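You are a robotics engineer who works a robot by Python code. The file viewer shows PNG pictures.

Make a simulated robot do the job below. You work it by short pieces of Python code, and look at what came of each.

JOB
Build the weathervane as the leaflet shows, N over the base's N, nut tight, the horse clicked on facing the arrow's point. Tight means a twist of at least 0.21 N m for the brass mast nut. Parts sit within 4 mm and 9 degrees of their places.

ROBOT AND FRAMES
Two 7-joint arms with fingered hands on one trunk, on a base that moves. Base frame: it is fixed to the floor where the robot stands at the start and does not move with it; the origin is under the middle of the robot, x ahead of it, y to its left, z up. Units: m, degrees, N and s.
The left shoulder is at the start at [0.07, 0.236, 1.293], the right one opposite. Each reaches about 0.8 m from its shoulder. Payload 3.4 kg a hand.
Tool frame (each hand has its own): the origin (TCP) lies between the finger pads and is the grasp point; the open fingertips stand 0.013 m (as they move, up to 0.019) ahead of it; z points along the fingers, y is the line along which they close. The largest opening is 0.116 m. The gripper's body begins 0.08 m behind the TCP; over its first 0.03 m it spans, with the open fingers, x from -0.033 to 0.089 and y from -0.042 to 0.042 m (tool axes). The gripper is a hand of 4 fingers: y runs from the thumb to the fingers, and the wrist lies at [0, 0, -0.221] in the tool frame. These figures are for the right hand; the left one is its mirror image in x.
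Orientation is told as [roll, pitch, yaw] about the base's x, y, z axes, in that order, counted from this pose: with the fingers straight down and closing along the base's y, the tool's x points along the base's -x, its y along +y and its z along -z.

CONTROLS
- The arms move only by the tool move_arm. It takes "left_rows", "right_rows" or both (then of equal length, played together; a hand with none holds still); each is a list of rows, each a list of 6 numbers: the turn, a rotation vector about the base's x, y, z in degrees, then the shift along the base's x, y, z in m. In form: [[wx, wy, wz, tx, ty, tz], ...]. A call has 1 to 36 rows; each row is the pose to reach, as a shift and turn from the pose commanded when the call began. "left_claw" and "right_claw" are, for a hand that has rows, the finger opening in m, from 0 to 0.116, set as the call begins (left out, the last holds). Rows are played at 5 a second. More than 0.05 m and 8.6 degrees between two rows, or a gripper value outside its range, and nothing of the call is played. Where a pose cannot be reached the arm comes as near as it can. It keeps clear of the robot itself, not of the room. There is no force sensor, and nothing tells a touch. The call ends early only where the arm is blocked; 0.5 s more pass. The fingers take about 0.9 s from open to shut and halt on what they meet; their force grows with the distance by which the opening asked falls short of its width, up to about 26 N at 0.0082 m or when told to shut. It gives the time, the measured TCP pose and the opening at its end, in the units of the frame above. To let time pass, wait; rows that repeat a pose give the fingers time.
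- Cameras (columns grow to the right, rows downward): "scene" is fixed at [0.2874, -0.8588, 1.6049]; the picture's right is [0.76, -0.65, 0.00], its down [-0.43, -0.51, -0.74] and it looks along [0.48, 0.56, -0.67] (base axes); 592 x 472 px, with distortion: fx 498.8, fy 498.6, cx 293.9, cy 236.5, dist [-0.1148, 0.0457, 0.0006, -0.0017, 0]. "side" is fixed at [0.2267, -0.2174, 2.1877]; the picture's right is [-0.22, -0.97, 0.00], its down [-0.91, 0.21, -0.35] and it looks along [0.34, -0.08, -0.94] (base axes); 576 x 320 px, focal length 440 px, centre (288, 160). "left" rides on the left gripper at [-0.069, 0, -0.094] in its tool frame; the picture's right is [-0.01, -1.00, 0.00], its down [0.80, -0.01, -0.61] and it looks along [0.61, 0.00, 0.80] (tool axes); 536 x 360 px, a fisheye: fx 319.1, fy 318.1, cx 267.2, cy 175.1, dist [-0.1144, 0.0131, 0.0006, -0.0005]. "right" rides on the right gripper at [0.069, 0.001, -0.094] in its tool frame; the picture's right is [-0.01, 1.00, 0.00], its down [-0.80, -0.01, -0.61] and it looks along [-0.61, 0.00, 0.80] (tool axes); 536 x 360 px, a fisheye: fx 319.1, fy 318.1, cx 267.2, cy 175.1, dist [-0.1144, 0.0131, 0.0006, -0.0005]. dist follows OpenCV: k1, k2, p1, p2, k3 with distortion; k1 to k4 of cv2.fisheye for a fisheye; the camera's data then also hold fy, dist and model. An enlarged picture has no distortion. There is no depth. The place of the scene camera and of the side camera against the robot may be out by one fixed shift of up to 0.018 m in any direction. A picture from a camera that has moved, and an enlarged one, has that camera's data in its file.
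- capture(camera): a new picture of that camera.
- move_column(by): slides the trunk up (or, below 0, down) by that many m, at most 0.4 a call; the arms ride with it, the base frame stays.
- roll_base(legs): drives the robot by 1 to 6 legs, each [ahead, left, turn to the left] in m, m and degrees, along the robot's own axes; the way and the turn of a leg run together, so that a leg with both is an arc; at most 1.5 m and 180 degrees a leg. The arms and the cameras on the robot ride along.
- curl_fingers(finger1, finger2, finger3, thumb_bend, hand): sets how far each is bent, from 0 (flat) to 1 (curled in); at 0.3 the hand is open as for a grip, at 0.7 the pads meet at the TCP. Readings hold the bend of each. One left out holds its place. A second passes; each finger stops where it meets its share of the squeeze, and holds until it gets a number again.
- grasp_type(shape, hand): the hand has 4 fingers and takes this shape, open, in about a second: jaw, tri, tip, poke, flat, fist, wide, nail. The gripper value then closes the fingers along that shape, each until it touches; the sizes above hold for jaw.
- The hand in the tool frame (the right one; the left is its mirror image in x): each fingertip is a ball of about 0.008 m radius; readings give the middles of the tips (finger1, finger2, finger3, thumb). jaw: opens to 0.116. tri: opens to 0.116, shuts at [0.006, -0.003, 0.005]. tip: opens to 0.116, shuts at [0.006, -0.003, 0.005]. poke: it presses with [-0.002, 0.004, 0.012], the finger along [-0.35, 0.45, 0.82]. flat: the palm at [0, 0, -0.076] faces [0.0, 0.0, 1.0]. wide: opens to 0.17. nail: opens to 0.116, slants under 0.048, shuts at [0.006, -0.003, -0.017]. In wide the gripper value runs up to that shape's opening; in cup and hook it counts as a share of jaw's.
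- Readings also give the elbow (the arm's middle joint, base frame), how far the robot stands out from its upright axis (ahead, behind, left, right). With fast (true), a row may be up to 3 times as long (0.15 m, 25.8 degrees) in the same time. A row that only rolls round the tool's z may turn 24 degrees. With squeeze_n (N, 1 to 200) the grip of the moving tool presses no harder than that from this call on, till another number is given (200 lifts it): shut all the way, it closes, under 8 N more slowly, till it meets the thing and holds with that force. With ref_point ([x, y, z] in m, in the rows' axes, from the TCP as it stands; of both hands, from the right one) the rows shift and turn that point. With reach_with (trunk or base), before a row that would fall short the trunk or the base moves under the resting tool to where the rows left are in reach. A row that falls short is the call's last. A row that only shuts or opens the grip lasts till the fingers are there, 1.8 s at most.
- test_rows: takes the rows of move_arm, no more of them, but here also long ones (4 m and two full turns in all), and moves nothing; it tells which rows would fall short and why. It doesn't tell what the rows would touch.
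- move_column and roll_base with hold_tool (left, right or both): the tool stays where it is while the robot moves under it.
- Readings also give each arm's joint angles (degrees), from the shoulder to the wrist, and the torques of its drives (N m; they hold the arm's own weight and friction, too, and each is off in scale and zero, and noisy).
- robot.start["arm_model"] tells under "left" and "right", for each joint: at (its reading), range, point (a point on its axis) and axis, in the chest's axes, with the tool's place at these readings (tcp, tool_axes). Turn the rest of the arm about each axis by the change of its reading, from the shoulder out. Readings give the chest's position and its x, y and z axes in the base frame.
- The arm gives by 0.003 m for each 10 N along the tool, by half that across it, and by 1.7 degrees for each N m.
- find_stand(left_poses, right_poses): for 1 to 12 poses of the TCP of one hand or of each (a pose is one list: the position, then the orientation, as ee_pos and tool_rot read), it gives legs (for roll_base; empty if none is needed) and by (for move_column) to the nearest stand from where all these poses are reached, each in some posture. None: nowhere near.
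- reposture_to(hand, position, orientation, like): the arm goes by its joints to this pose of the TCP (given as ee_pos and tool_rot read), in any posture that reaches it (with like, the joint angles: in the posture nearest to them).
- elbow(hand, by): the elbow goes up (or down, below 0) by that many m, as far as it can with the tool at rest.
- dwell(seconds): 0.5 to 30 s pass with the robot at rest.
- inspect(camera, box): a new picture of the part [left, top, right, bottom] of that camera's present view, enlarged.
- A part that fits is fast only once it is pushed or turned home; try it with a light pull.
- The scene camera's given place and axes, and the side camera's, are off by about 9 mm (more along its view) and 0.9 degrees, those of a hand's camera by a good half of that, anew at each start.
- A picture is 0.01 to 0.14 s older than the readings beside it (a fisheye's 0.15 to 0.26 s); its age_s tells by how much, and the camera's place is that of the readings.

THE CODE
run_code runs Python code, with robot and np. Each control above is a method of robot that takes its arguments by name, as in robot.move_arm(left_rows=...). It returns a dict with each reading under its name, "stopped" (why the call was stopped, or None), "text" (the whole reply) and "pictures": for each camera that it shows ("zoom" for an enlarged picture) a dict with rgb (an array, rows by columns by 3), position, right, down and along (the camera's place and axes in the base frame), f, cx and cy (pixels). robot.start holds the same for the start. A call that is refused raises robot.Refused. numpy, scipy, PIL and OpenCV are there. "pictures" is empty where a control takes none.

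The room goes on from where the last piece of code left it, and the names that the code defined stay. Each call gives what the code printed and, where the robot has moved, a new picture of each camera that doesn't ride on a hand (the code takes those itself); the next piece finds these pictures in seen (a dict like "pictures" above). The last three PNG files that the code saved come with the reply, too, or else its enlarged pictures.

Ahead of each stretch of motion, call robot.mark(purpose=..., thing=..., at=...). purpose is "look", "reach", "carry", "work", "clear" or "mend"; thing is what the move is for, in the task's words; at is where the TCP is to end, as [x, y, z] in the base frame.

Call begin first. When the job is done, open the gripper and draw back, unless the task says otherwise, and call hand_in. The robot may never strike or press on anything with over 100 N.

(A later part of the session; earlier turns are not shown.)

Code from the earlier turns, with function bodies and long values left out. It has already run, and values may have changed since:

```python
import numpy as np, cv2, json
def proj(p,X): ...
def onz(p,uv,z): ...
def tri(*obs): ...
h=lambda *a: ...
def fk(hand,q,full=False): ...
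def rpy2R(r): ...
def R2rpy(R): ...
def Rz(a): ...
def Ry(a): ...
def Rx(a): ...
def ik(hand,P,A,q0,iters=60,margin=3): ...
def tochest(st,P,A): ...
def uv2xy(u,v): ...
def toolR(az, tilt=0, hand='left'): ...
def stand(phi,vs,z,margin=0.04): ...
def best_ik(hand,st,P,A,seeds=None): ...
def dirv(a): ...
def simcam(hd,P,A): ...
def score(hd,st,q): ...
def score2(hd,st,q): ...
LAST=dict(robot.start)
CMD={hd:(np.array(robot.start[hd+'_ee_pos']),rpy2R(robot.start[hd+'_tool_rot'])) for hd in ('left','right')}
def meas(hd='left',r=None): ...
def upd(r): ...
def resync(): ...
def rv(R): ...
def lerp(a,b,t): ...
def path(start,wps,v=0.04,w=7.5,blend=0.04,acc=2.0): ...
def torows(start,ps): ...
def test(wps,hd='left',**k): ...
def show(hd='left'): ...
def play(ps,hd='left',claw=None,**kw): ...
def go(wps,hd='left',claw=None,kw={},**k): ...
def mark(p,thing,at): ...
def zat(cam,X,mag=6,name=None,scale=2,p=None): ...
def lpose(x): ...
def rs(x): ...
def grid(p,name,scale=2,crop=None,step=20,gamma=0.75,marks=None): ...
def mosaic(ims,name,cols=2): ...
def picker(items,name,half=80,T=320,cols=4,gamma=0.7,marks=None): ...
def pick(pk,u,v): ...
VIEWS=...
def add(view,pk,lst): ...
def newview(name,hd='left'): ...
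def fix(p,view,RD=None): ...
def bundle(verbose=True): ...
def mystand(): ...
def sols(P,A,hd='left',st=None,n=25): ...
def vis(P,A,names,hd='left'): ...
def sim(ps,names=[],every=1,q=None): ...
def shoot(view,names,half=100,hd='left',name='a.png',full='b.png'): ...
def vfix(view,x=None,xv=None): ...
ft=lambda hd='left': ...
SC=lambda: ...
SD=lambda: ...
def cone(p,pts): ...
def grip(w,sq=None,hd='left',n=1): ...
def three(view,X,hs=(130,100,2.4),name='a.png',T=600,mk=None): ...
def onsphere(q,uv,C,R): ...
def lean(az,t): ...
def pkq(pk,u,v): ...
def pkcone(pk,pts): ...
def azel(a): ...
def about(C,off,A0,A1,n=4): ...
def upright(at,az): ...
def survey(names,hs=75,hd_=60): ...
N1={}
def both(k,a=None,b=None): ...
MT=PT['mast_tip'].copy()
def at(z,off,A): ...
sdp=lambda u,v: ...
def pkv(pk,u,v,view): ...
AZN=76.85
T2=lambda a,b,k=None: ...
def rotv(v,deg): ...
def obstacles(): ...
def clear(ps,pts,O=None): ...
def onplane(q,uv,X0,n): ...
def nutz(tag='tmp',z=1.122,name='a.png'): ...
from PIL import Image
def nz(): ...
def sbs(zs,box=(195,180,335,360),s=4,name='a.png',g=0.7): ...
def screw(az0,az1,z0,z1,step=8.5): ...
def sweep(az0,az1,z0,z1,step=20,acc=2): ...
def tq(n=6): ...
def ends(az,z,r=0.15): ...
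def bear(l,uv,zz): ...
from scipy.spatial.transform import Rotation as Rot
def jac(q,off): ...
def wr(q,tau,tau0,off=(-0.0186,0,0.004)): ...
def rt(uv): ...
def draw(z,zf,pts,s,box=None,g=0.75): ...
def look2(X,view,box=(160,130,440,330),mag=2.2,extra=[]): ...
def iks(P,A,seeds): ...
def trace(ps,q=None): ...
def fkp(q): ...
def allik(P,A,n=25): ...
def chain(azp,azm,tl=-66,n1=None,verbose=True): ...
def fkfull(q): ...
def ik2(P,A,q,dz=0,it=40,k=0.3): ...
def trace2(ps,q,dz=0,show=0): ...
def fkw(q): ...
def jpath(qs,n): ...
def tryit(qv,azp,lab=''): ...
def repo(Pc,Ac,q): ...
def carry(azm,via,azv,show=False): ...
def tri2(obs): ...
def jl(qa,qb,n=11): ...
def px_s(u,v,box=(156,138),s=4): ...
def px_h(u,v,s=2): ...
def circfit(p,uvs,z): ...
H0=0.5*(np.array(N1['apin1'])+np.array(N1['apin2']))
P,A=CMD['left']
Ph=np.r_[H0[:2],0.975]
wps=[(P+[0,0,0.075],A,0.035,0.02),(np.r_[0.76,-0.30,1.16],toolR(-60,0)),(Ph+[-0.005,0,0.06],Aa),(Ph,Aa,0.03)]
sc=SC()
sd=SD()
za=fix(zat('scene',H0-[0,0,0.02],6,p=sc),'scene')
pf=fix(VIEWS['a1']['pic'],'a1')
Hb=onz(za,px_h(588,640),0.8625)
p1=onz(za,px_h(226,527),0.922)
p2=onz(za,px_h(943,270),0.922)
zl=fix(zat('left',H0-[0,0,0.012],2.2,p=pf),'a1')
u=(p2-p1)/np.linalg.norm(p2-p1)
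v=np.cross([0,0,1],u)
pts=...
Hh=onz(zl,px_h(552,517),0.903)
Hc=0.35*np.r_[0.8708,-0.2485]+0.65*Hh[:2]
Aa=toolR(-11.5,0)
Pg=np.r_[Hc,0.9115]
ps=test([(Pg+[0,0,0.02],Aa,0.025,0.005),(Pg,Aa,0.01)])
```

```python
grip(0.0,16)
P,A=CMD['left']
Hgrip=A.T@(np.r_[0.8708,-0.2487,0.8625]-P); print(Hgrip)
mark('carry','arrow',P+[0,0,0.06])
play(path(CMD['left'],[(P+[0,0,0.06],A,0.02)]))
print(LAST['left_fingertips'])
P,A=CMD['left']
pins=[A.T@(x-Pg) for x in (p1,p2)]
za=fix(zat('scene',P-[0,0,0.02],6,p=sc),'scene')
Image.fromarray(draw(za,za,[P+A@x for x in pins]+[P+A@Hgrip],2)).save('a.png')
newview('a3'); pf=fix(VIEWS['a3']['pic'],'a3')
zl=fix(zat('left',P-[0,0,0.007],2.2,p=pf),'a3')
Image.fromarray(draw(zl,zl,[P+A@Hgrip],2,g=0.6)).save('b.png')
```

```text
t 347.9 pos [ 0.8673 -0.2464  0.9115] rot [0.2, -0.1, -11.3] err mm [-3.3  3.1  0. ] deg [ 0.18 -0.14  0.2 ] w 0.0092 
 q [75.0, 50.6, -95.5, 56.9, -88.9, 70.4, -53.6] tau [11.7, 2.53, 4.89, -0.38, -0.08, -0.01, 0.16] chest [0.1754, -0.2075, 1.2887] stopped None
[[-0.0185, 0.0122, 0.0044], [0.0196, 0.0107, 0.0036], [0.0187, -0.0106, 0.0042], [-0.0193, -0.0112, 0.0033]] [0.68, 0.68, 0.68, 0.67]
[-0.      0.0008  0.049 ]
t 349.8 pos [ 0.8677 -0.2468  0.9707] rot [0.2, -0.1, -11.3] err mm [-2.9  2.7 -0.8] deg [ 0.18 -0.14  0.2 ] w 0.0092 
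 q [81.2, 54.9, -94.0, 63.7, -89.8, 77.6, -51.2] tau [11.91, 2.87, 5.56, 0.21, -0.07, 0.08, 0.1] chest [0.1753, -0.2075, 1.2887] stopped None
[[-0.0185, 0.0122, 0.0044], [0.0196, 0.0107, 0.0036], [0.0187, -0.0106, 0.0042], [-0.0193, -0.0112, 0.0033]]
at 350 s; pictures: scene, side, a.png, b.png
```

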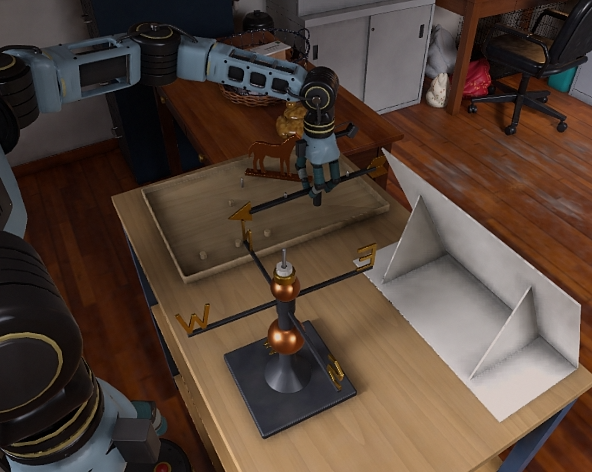

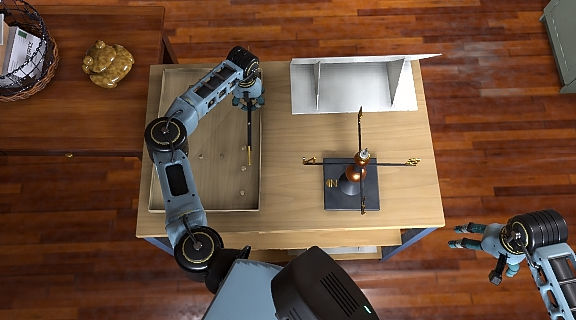

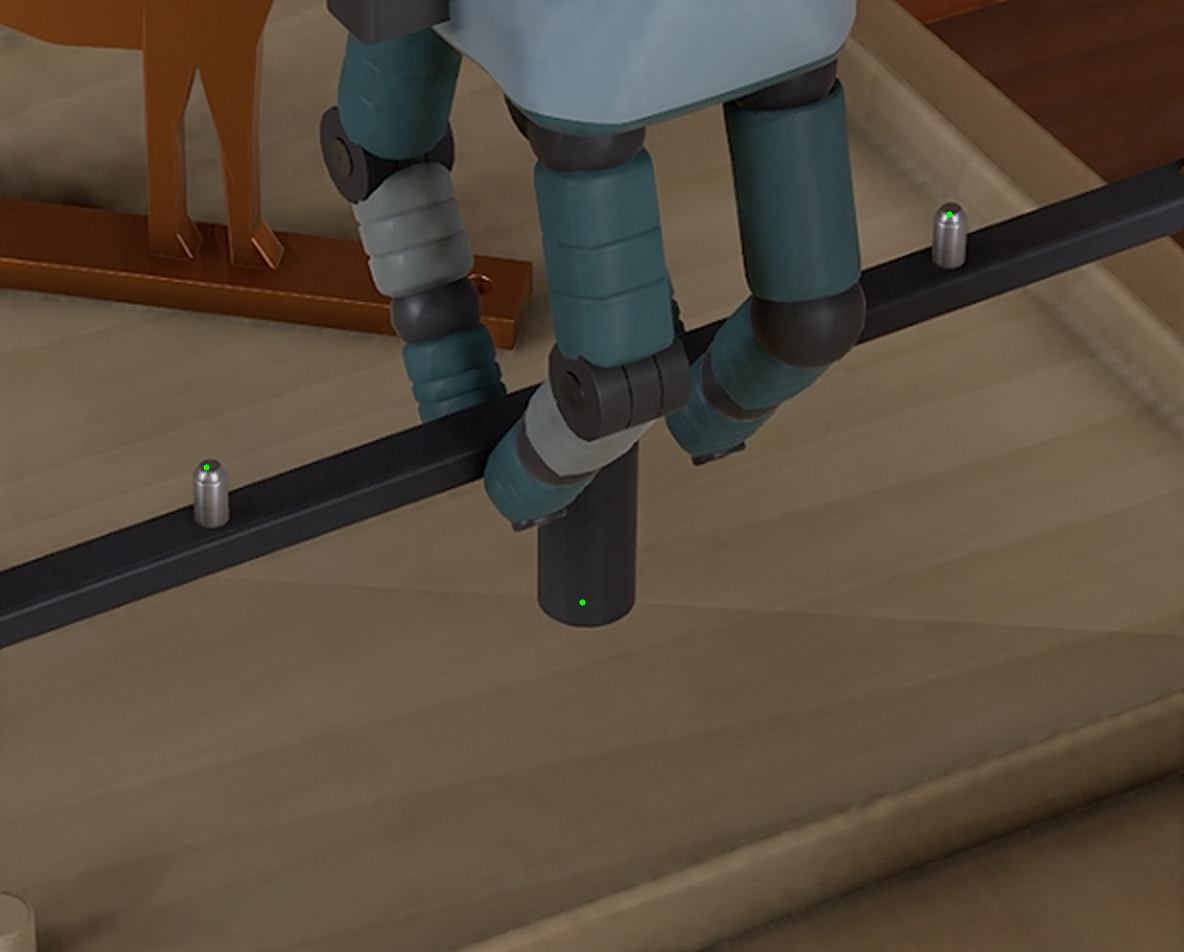

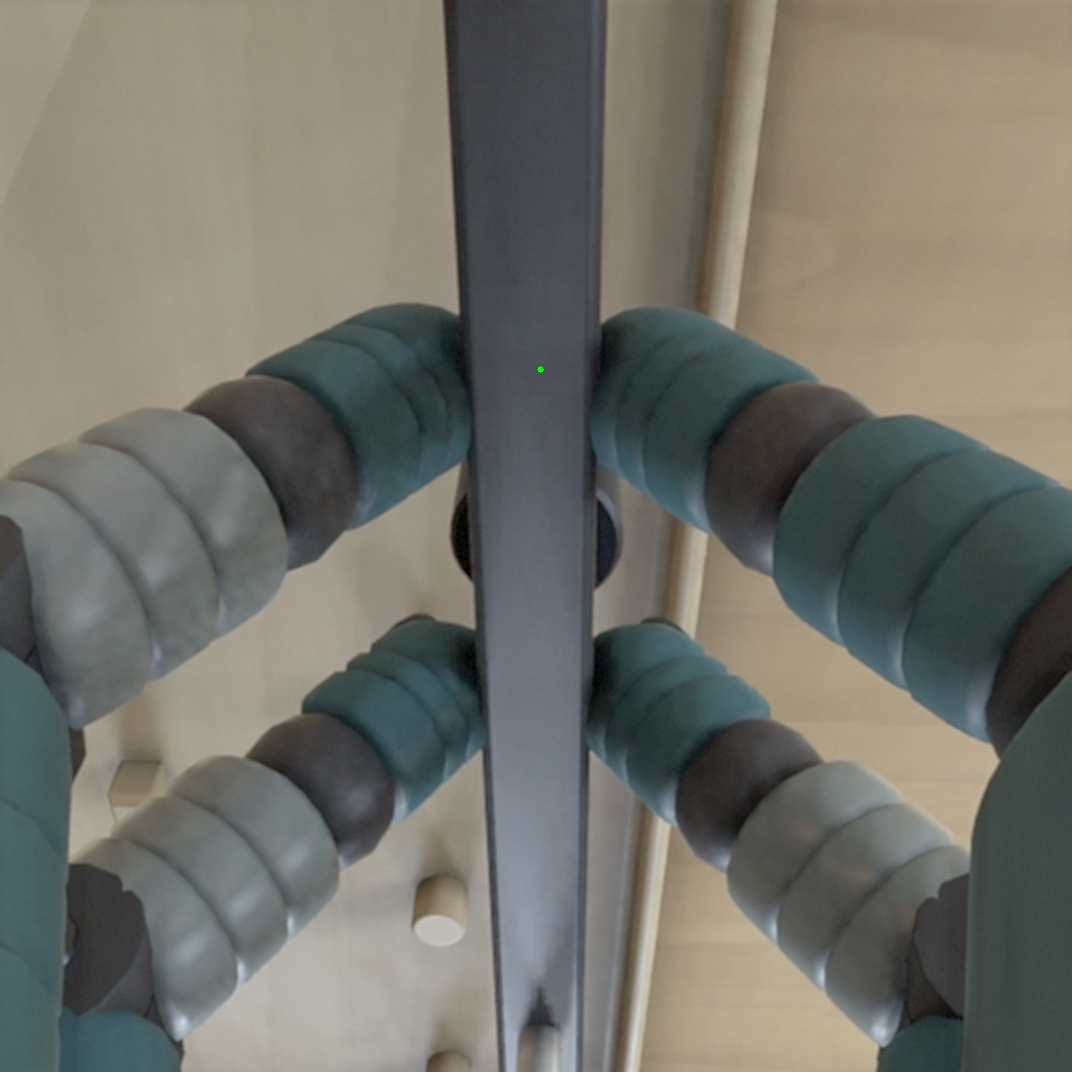

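```python
P,A=CMD['left']
hb=np.array([0.0003,0.0002,0.0485])
Am=toolR(AZN-180,0); Ph=at(1.1587+0.008,hb,Am)
wps=[(np.r_[0.85,-0.255,1.205],A,0.04,0.04),(Ph+[0.01,0.01,0.025],Am,0.04,0.015),(Ph,Am,0.012)]
ps=test(wps,w=7.5,acc=2.5)
for p,a in ps[::2]: print(p.round(3),round(R2rpy(a)[2]),'tail',(p+a@np.array([-0.19,0,0.035])).round(3),'tip',(p+a@np.array([0.205,0,0.005])).round(3))
Q=trace2(ps,LAST['left_joint angles'])
mark('carry','arrow',Ph)
play(ps)
P,A=CMD['left']
print(LAST['left_fingertips'])
za=fix(zat('scene',MT+[0,0,0.02],5,p=sc),'scene')
Image.fromarray(draw(za,za,[P+A@x for x in pins]+[P+A@hb,MT],2,g=0.6)).save('a.png')
newview('a4'); pf=fix(VIEWS['a4']['pic'],'a4')
zl=fix(zat('left',MT+[0,0,0.01],2.6,p=pf),'a4')
Image.fromarray(draw(zl,zl,[P+A@hb,MT,np.r_[MT[:2],1.1252]],2,g=0.6)).save('b.png')
```

```text
22 rows: every row is in reach
left fingertips at the last pose, as now bent (base frame): [[0.579, -0.523, 1.211], [0.587, -0.486, 1.211], [0.565, -0.481, 1.211], [0.556, -0.518, 1.211]]
[ 0.87 -0.25  0.98] -12 tail [ 1.056 -0.288  0.945] tip [ 0.669 -0.209  0.975]
[ 0.864 -0.251  1.041] -12 tail [ 1.051 -0.289  1.006] tip [ 0.664 -0.21   1.036]
[ 0.857 -0.253  1.121] -12 tail [ 1.044 -0.291  1.086] tip [ 0.657 -0.212  1.116]
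[ 0.843 -0.262  1.197] -14 tail [ 1.027 -0.309  1.162] tip [ 0.644 -0.211  1.192]
[ 0.799 -0.301  1.212] -29 tail [ 0.964 -0.394  1.177] tip [ 0.62  -0.201  1.207]
[ 0.755 -0.341  1.218] -44 tail [ 0.891 -0.473  1.183] tip [ 0.608 -0.198  1.213]
[ 0.712 -0.38   1.223] -59 tail [ 0.809 -0.543  1.188] tip [ 0.607 -0.204  1.218]
[ 0.669 -0.419  1.229] -74 tail [ 0.72  -0.602  1.194] tip [ 0.613 -0.222  1.224]
[ 0.625 -0.458  1.235] -89 tail [ 0.628 -0.648  1.2  ] tip [ 0.622 -0.253  1.23 ]
[ 0.584 -0.496  1.234] -103 tail [ 0.542 -0.682  1.199] tip [ 0.629 -0.296  1.229]
[ 0.576 -0.504  1.217] -103 tail [ 0.532 -0.689  1.182] tip [ 0.622 -0.305  1.212]
  err [0. 0.] margin [54. 38. 48. 59. 74. 10. 77.] end [115.  15. -99.  74. -66.  95. -94.] elbow [ 0.6 -0.2  1.4] min|j6| 79.0
t 355.3 pos [ 0.5714 -0.5029  1.2154] rot [-0.2, 0.0, -103.2] err mm [-3.4  2.1  0.2] deg [ 0.05  0.19 -0.05] w 0.0093 
 q [106.5, 16.9, -85.6, 76.9, -76.5, 102.2, -90.0] tau [12.56, 2.2, 6.04, -0.83, -0.07, 0.08, 0.08] chest [0.176, -0.2098, 1.2882] stopped None
[[-0.0191, 0.0111, 0.0042], [0.0196, 0.0107, 0.0036], [0.0187, -0.0106, 0.0042], [-0.0193, -0.0112, 0.0033]]
at 355 s; pictures: scene, side, a.png, b.png
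```

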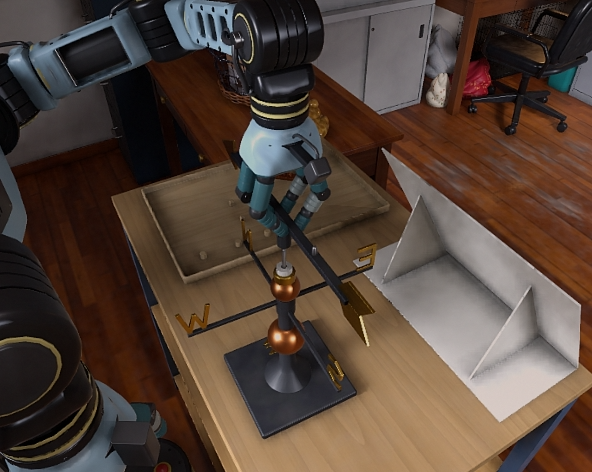

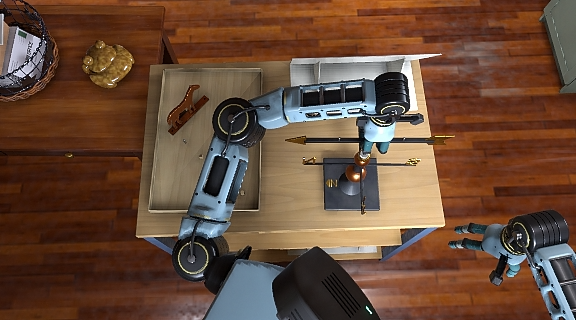

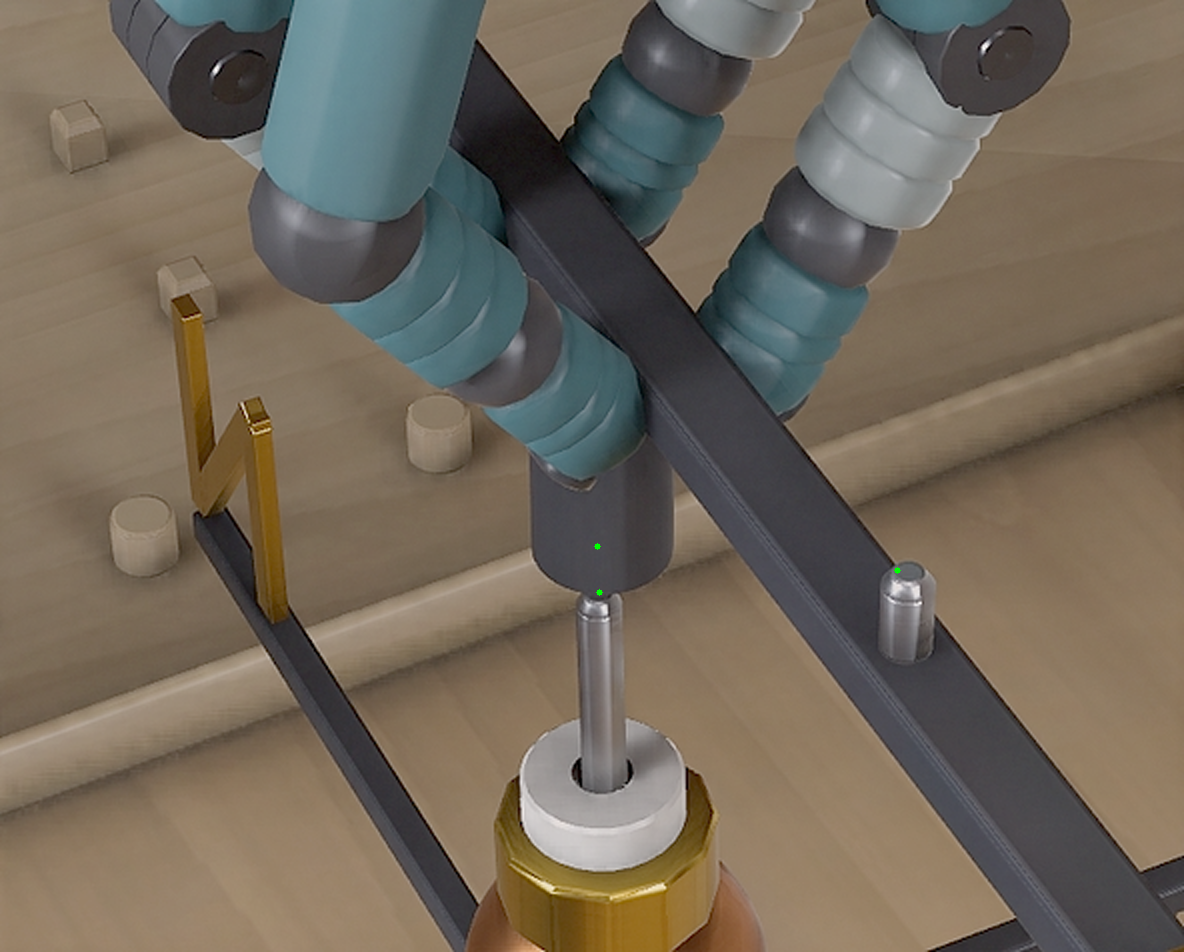

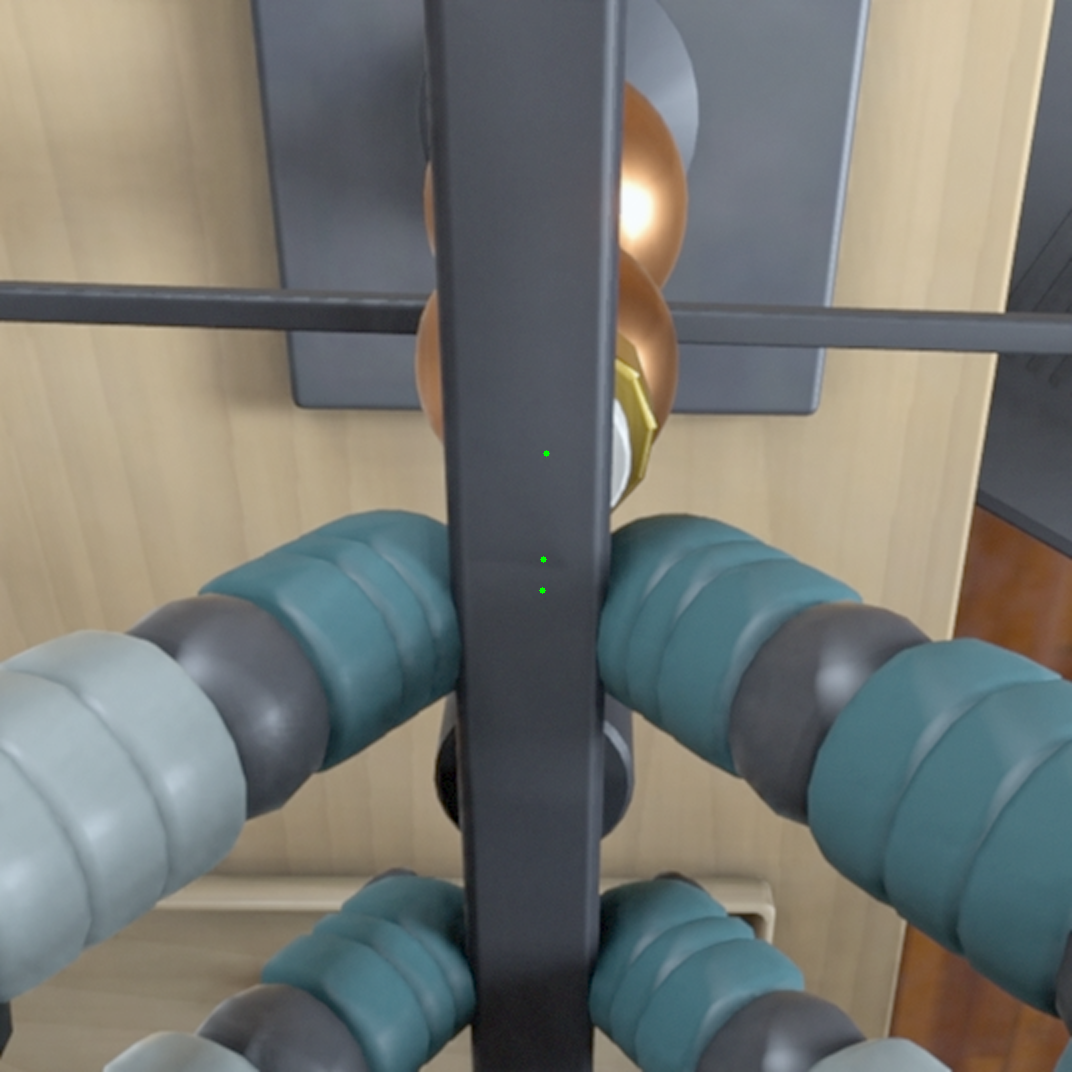

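```python
pp=[P+A@x for x in pins]
z1_=fix(zat('side',P+[0,0,-0.01],4,p=sd),'side')
z2_=fix(zat('scene',P+[0,0,-0.035],6,p=sc),'scene')
Image.fromarray(draw(z1_,z1_,pp+[MT,P+A@hb],2.2,g=0.6)).save('a.png')
ring=[P+A@(hb+[0.0089*np.cos(t),0.0089*np.sin(t),z]) for t in np.linspace(0,2*np.pi,16,endpoint=False) for z in (0,-0.02)]
Image.fromarray(draw(z2_,z2_,ring+[MT],5,(200,170,400,370),g=0.5)).save('b.png')
```

```text
at 355 s; pictures: a.png, b.png
```

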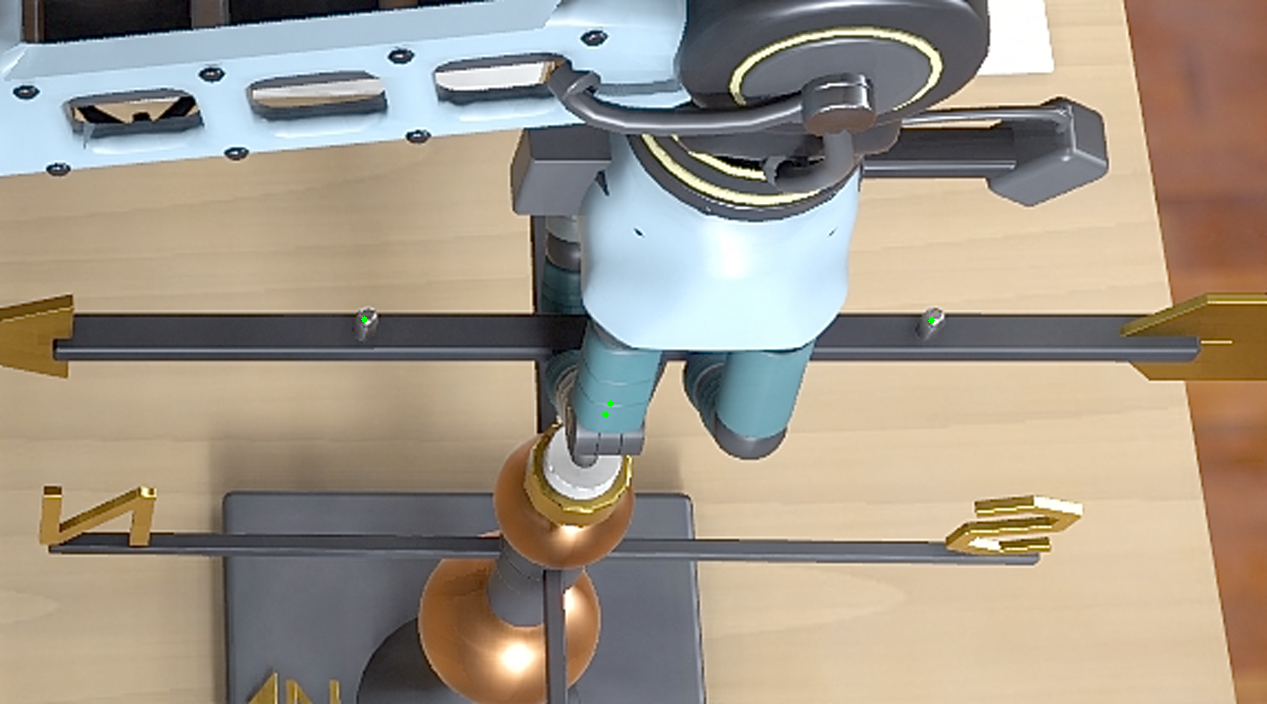

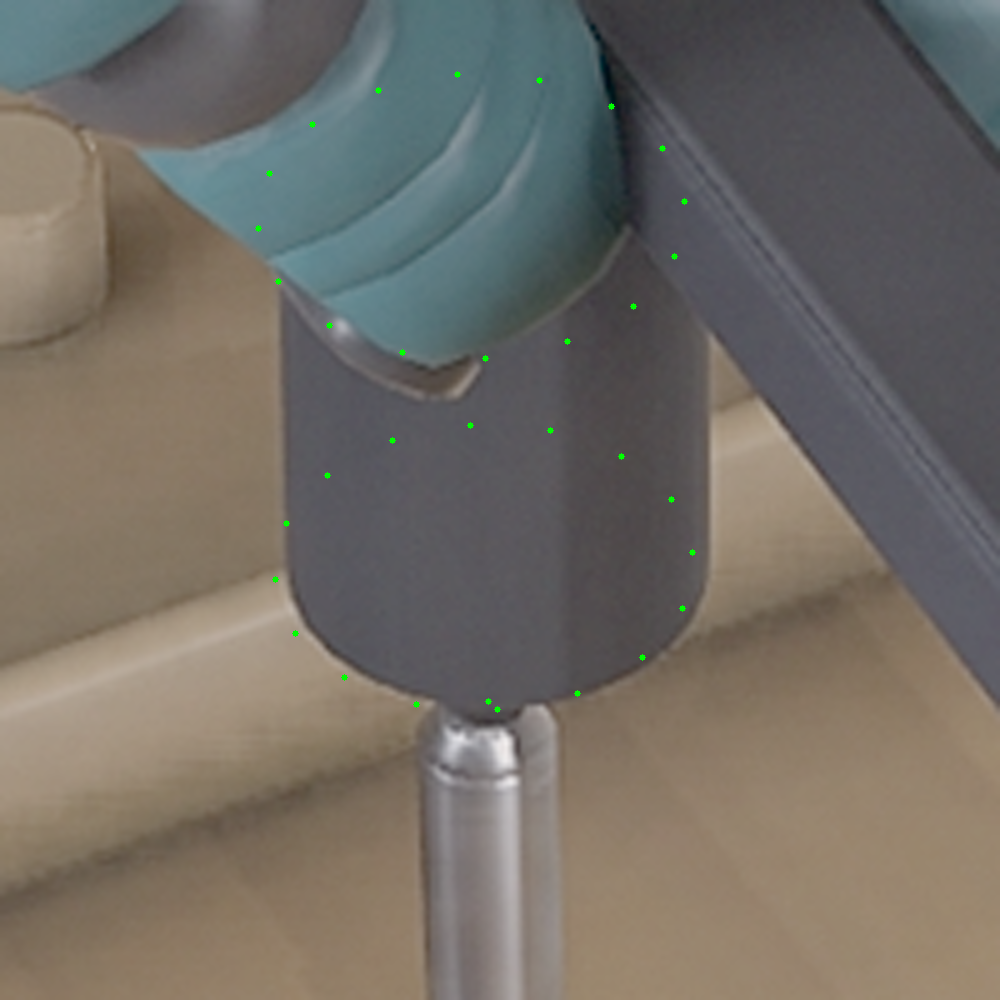

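```python
P,A=CMD['left']
Xb=P+A@hb
R=Rot.from_rotvec(np.radians(0.8)*np.cross([0,0,1],dirv(167))).as_matrix()
A2=R@A; Xb2=Xb+[-0.0003,0.0007,0]
t_h=LAST['left_joint torques']
ps=[(Xb2-[0,0,z]-A2@hb,A2) for z in (0.003,0.006,0.009,0.012,0.015)]
mark('carry','arrow',ps[-1][0])
play(ps)
print(wr(LAST['left_joint angles'],LAST['left_joint torques'],t_h,off=hb))
P,A=CMD['left']
z2_=fix(zat('scene',MT+[0,0,0.005],6,p=sc),'scene')
ring=[P+A@(hb+[0.0089*np.cos(t),0.0089*np.sin(t),z]) for t in np.linspace(0,2*np.pi,16,endpoint=False) for z in (0,)]
Image.fromarray(draw(z2_,z2_,ring+[MT],4,(170,130,430,400),g=0.5)).save('b.png')
```

```text
t 357.0 pos [ 0.5708 -0.5008  1.1998] rot [0.7, 0.3, -103.2] err mm [-3.1  3.4 -0.4] deg [ 0.31  0.03 -0.05] w 0.0093 
 q [106.4, 17.8, -87.9, 79.4, -76.5, 99.9, -89.0] tau [12.25, 2.06, 6.1, -0.82, -0.01, 0.06, 0.14] chest [0.1762, -0.2097, 1.2866] stopped None
(array([-0.098 , -0.2771,  0.3176]), array([0.0052, 0.0012, 0.0599]), np.float64(0.03000056986873923))
at 357 s; pictures: scene, side, b.png
```

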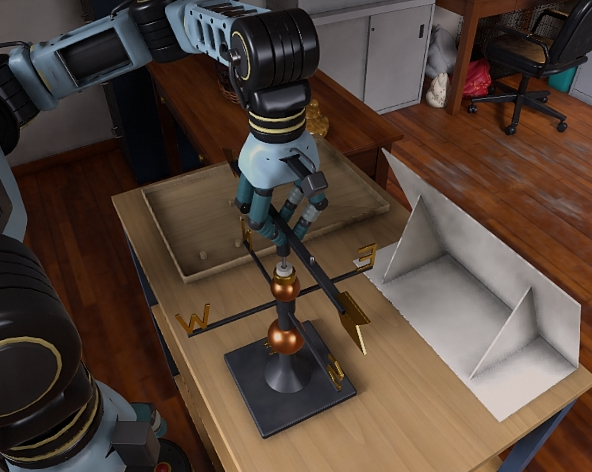

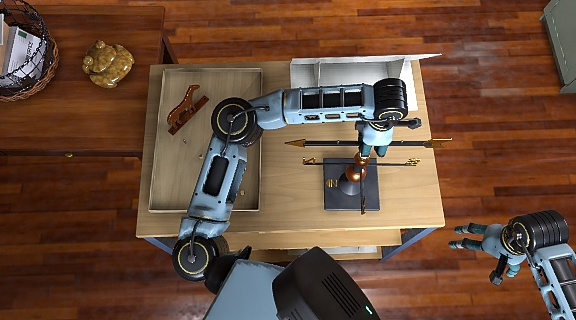

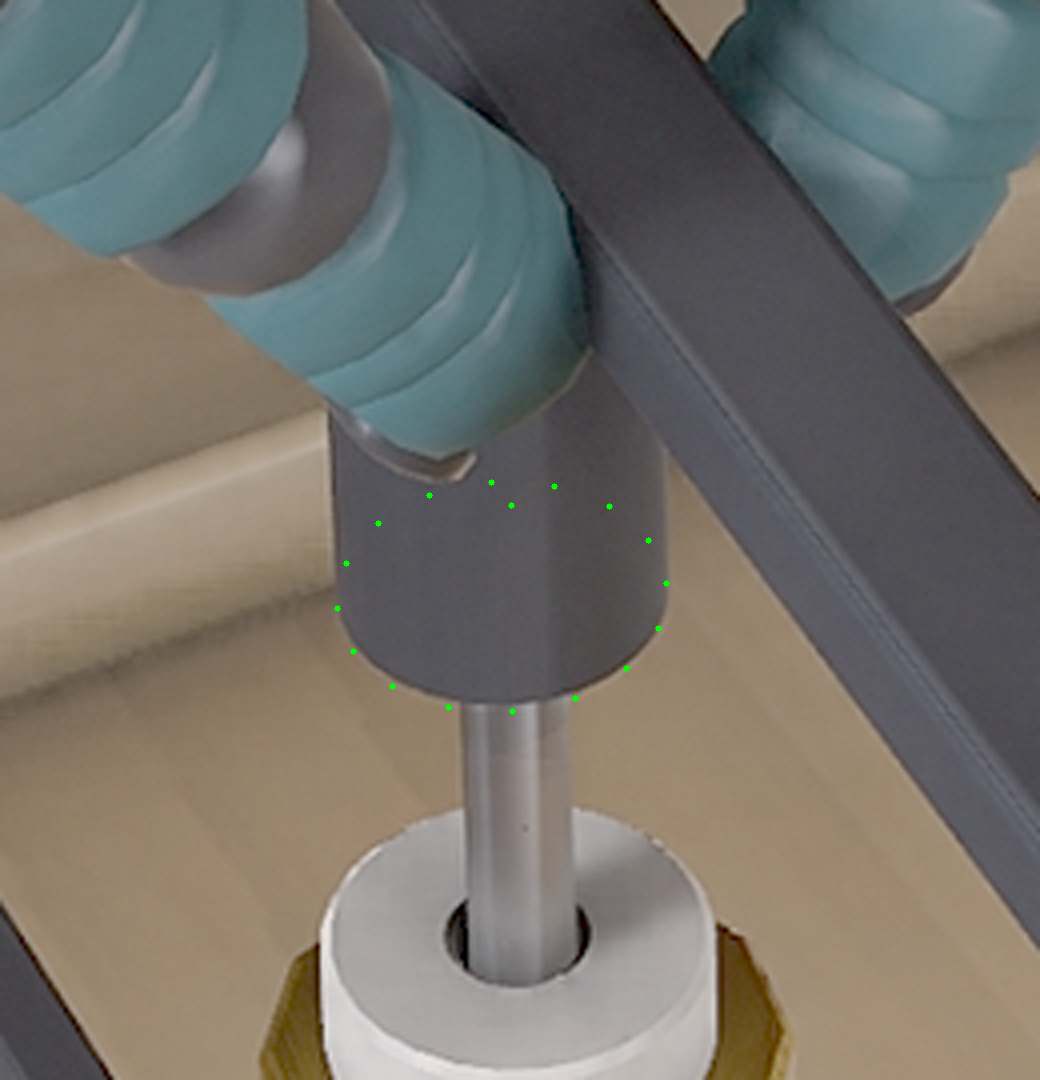

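```python
P,A=CMD['left']
ps=[(P-[0,0,z],A) for z in (0.004,0.010,0.016,0.021,0.025,0.0272)]
mark('carry','arrow',ps[-1][0])
play(ps)
print(wr(LAST['left_joint angles'],LAST['left_joint torques'],t_h,off=hb))
P,A=CMD['left']
z2_=fix(zat('scene',MT+[0,0,-0.02],6,p=sc),'scene')
ring=[np.r_[MT[:2],1.1252]+[0.0089*np.cos(t),0.0089*np.sin(t),0] for t in np.linspace(0,2*np.pi,16,endpoint=False)]
Image.fromarray(draw(z2_,z2_,ring,4,(170,130,430,400),g=0.5)).save('b.png')
```

```text
t 358.6 pos [ 0.5712 -0.5     1.1738] rot [0.7, 0.3, -103.2] err mm [-2.7  4.2  0.8] deg [ 0.31  0.03 -0.05] w 0.0086 
 q [104.0, 18.6, -89.2, 81.8, -78.3, 97.3, -88.1] tau [11.58, 1.36, 5.92, 0.0, 0.4, 0.01, 0.12] chest [0.1767, -0.2098, 1.2867] stopped None
(array([-0.2342, -2.0693,  1.6018]), array([ 0.0396, -0.0583,  0.0373]), np.float64(0.0299977101073141))
at 359 s; pictures: scene, side, b.png
```

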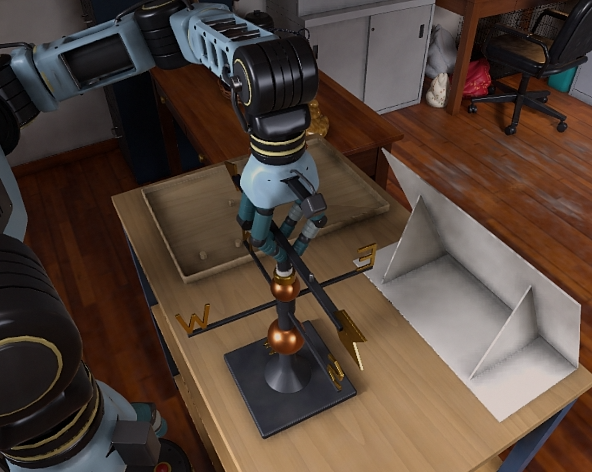

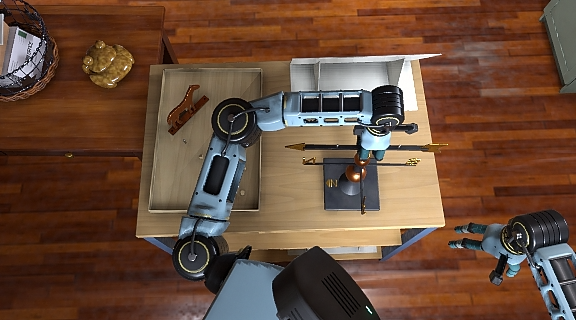

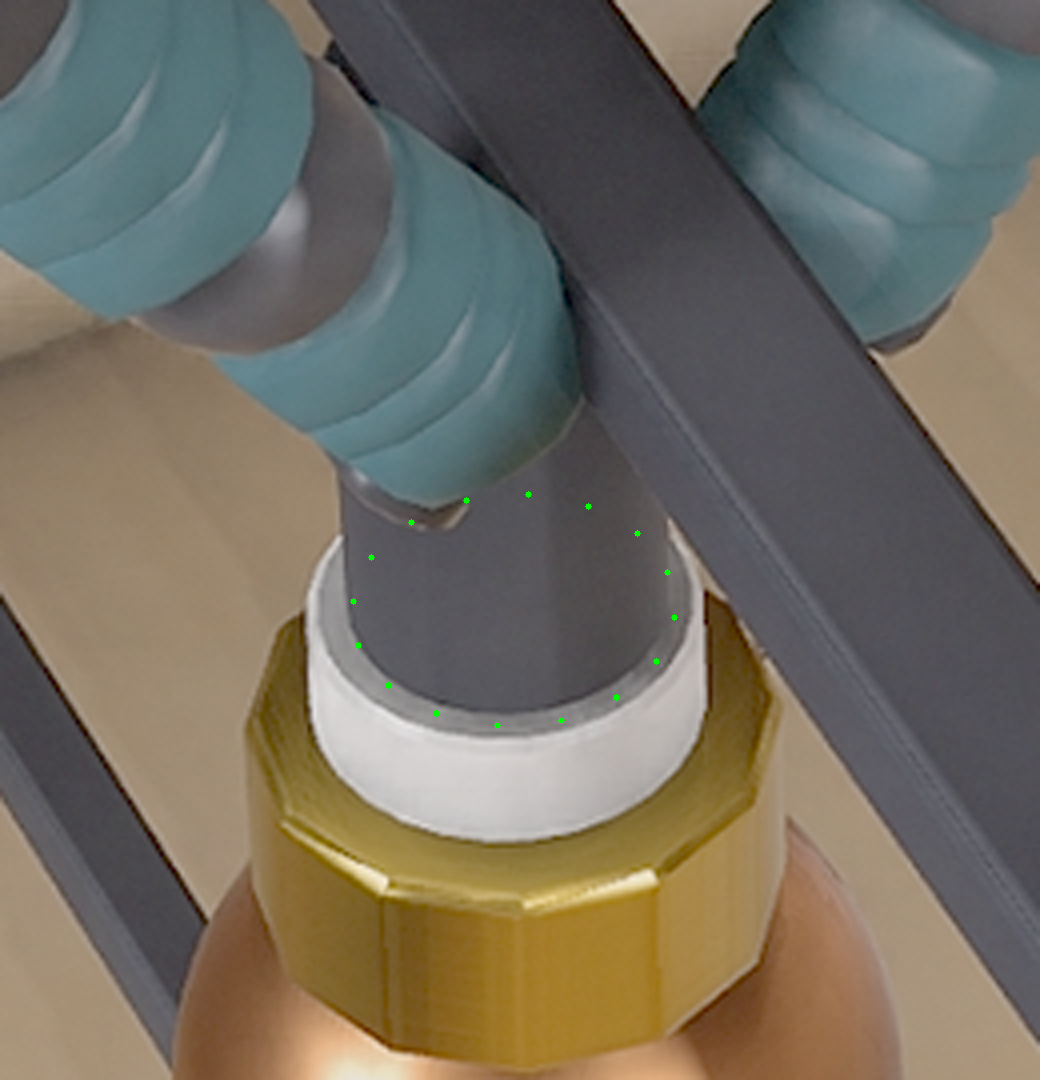

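```python
h1=np.array(N1['hhole1']); h2=np.array(N1['hhole2']); Hm=(h1+h2)/2
zh=fix(zat('side',Hm+[0,0,0.04],3.6,p=sd),'side')
Image.fromarray(draw(zh,zh,[h1,h2],3,(120,0,460,320),g=0.6)).save('a.png')
```

```text
at 359 s; pictures: a.png
```

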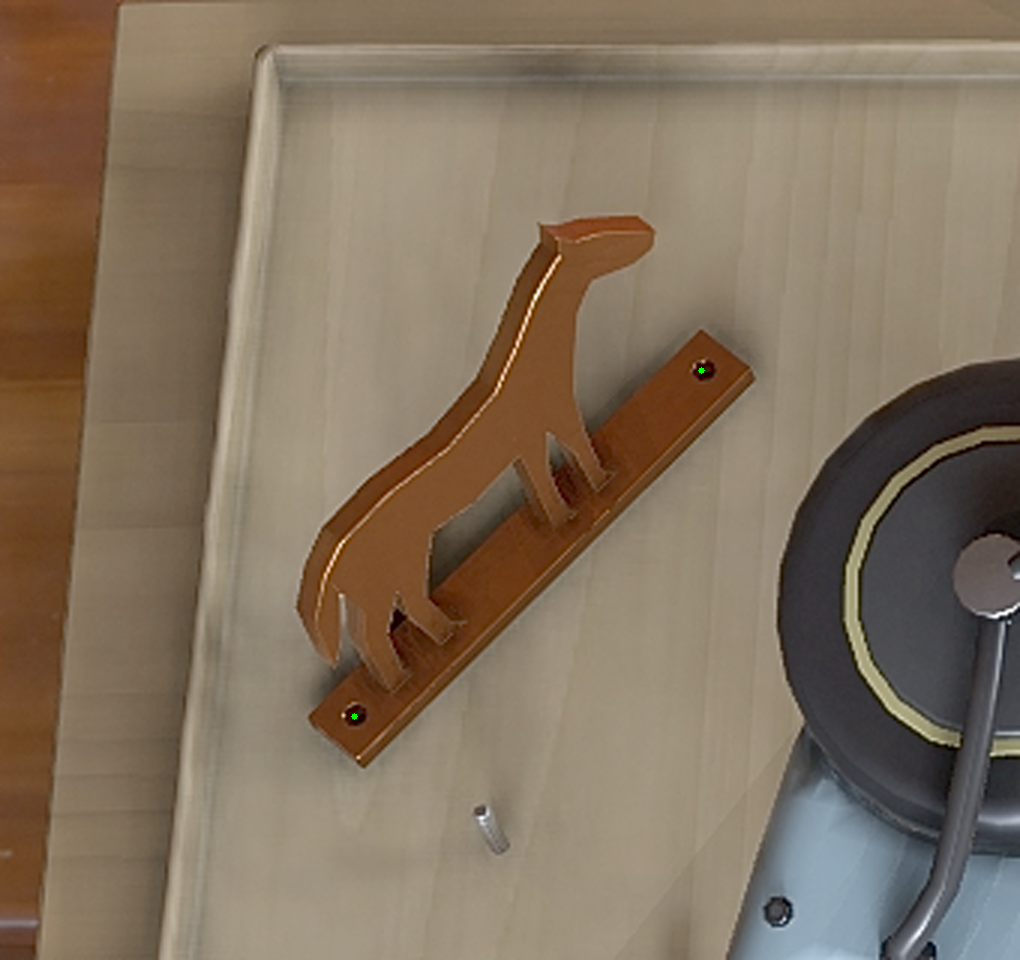

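```python
uh=(h2-h1); uh[2]=0; uh/=np.linalg.norm(uh); vh=np.cross([0,0,1],uh); print(uh,vh,np.degrees(np.arctan2(uh[1],uh[0])))
def onv(p,uv,X0,n):
    o=np.array(p['position']); d=onz(p,uv,0.5)-o; t=((X0-o)@n)/(d@n); return o+t*d
def pxx(u,v,s=3,box=(120,0)): return ((u+0.5)/s-0.5+box[0],(v+0.5)/s-0.5+box[1])
for lab,uv in [('croup',(340,545)),('rump',(378,505)),('back',(430,465)),('back2',(465,430)),('withers',(497,390)),('neck',(530,310)),('poll',(560,245)),('nose',(654,236)),('belly r',(440,527)),('belly',(478,503)),('belly f',(515,458)),('chest',(575,390)),('tail',(333,665))]:
    X=onv(zh,pxx(*uv),Hm-0.005*vh,vh); print(lab,round((X-Hm)@uh,4),round(X[2],4))
for uv in [(702,331),(754,373),(362,762),(309,718)]:
    X=onz(zh,pxx(*uv),0.871); print('plate',round((X-Hm)@uh,4),round((X-Hm)@vh,4))
h1=onz(zh,pxx(354,715),0.871); h2=onz(zh,pxx(703,370),0.871); print(h1,h2,np.linalg.norm(h2-h1))
```

```text
[ 0.606  -0.7955  0.    ] [ 0.7955  0.606  -0.    ] -52.70267299446796
croup -0.0552 0.9616
rump -0.0396 0.9627
back -0.02 0.9581
back2 -0.0056 0.9584
withers 0.0087 0.962
neck 0.0283 0.9817
poll 0.0449 0.9963
nose 0.074 0.962
belly r -0.026 0.9275
belly -0.012 0.9215
belly f 0.0047 0.9252
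chest 0.0313 0.9291
tail -0.0752 0.9134
plate 0.086 0.0094
plate 0.0856 -0.0131
plate -0.0853 -0.0124
plate -0.0852 0.0101
[0.8786 0.0145 0.871 ] [ 0.9704 -0.1069  0.871 ] 0.1521228889931876
at 359 s; pictures: none, as the robot has not moved
```

```python
P,A=CMD['left']
Hm=(h1+h2)/2; azh=np.degrees(np.arctan2(*(h2-h1)[1::-1])); print(azh)
uh=dirv(azh); vh=np.cross([0,0,1],uh)
Ah=toolR(azh,0); Ph=np.r_[Hm[:2],1.0]
mark('clear','arrow',P+[0,0,0.06])
grip(0.04,200)
wps=[(P+[0,0,0.065],A,0.03,0.02),(np.r_[0.74,-0.25,1.23],toolR(-75,0)),(Ph+[-0.005,-0.003,0.07],Ah),(Ph,Ah,0.03)]
ps=test(wps+[(np.r_[Hm[:2],0.9455],Ah,0.03)],w=8.4)
ps=path(CMD['left'],wps,w=8.4)
print([np.round(p[0],3).tolist() for p in ps[::2]])
mark('reach','horse',Ph)
play(ps)
sc=SC(); sd=SD()
za=fix(zat('scene',Hm+[0,0,0.06],5,p=sc),'scene')
Image.fromarray(draw(za,za,[h1,h2,np.r_[Hm[:2],0.941]+0.019*uh-0.005*vh,np.r_[Hm[:2],0.941]-0.019*uh-0.005*vh],2,g=0.7)).save('a.png')
newview('h1'); pf=fix(VIEWS['h1']['pic'],'h1')
Image.fromarray(draw(pf,pf,[h1,h2,np.r_[Hm[:2],0.959],np.r_[Hm[:2],0.962]-0.04*uh,np.r_[Hm[:2],0.982]+0.028*uh],2.4)).save('b.png')
```

```text
-52.92393402488773
t 359.8 pos [ 0.5685 -0.5013  1.1738] rot [0.7, 0.3, -103.2] err mm [-5.4  2.9  0.8] deg [ 0.31  0.03 -0.05] w 0.0406 
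 q [103.9, 18.6, -89.2, 81.8, -78.3, 97.3, -88.1] tau [12.36, 1.46, 5.89, -0.8, -0.07, 0.04, 0.12] chest [0.1761, -0.2095, 1.2867] stopped None
[[-0.02, 0.0286, 0.0041], [0.019, 0.0282, 0.0051], [0.0194, -0.0283, 0.0039], [-0.0188, -0.028, 0.0039]] [0.56, 0.56, 0.57, 0.56]
24 rows: every row is in reach
left fingertips at the last pose, as now bent (base frame): [[0.955, -0.041, 0.941], [0.932, -0.011, 0.941], [0.887, -0.045, 0.942], [0.91, -0.075, 0.941]]
[[0.574, -0.504, 1.18], [0.576, -0.501, 1.232], [0.617, -0.438, 1.236], [0.66, -0.373, 1.234], [0.702, -0.308, 1.232], [0.746, -0.244, 1.222], [0.791, -0.193, 1.185], [0.836, -0.143, 1.145], [0.88, -0.093, 1.105], [0.918, -0.052, 1.058], [0.924, -0.047, 1.007]]
t 365.5 pos [ 0.9211 -0.0429  0.9999] rot [-0.1, -0.2, -53.1] err mm [-3.4  3.3 -0.1] deg [-0.22 -0.04 -0.18] w 0.0408 
 q [85.4, 72.1, -98.1, 53.0, -83.3, 79.0, -121.5] tau [8.64, 2.41, 4.56, -0.3, -0.06, 0.05, 0.16] chest [0.1763, -0.2075, 1.288] stopped None
at 366 s; pictures: scene, side, a.png, b.png
```

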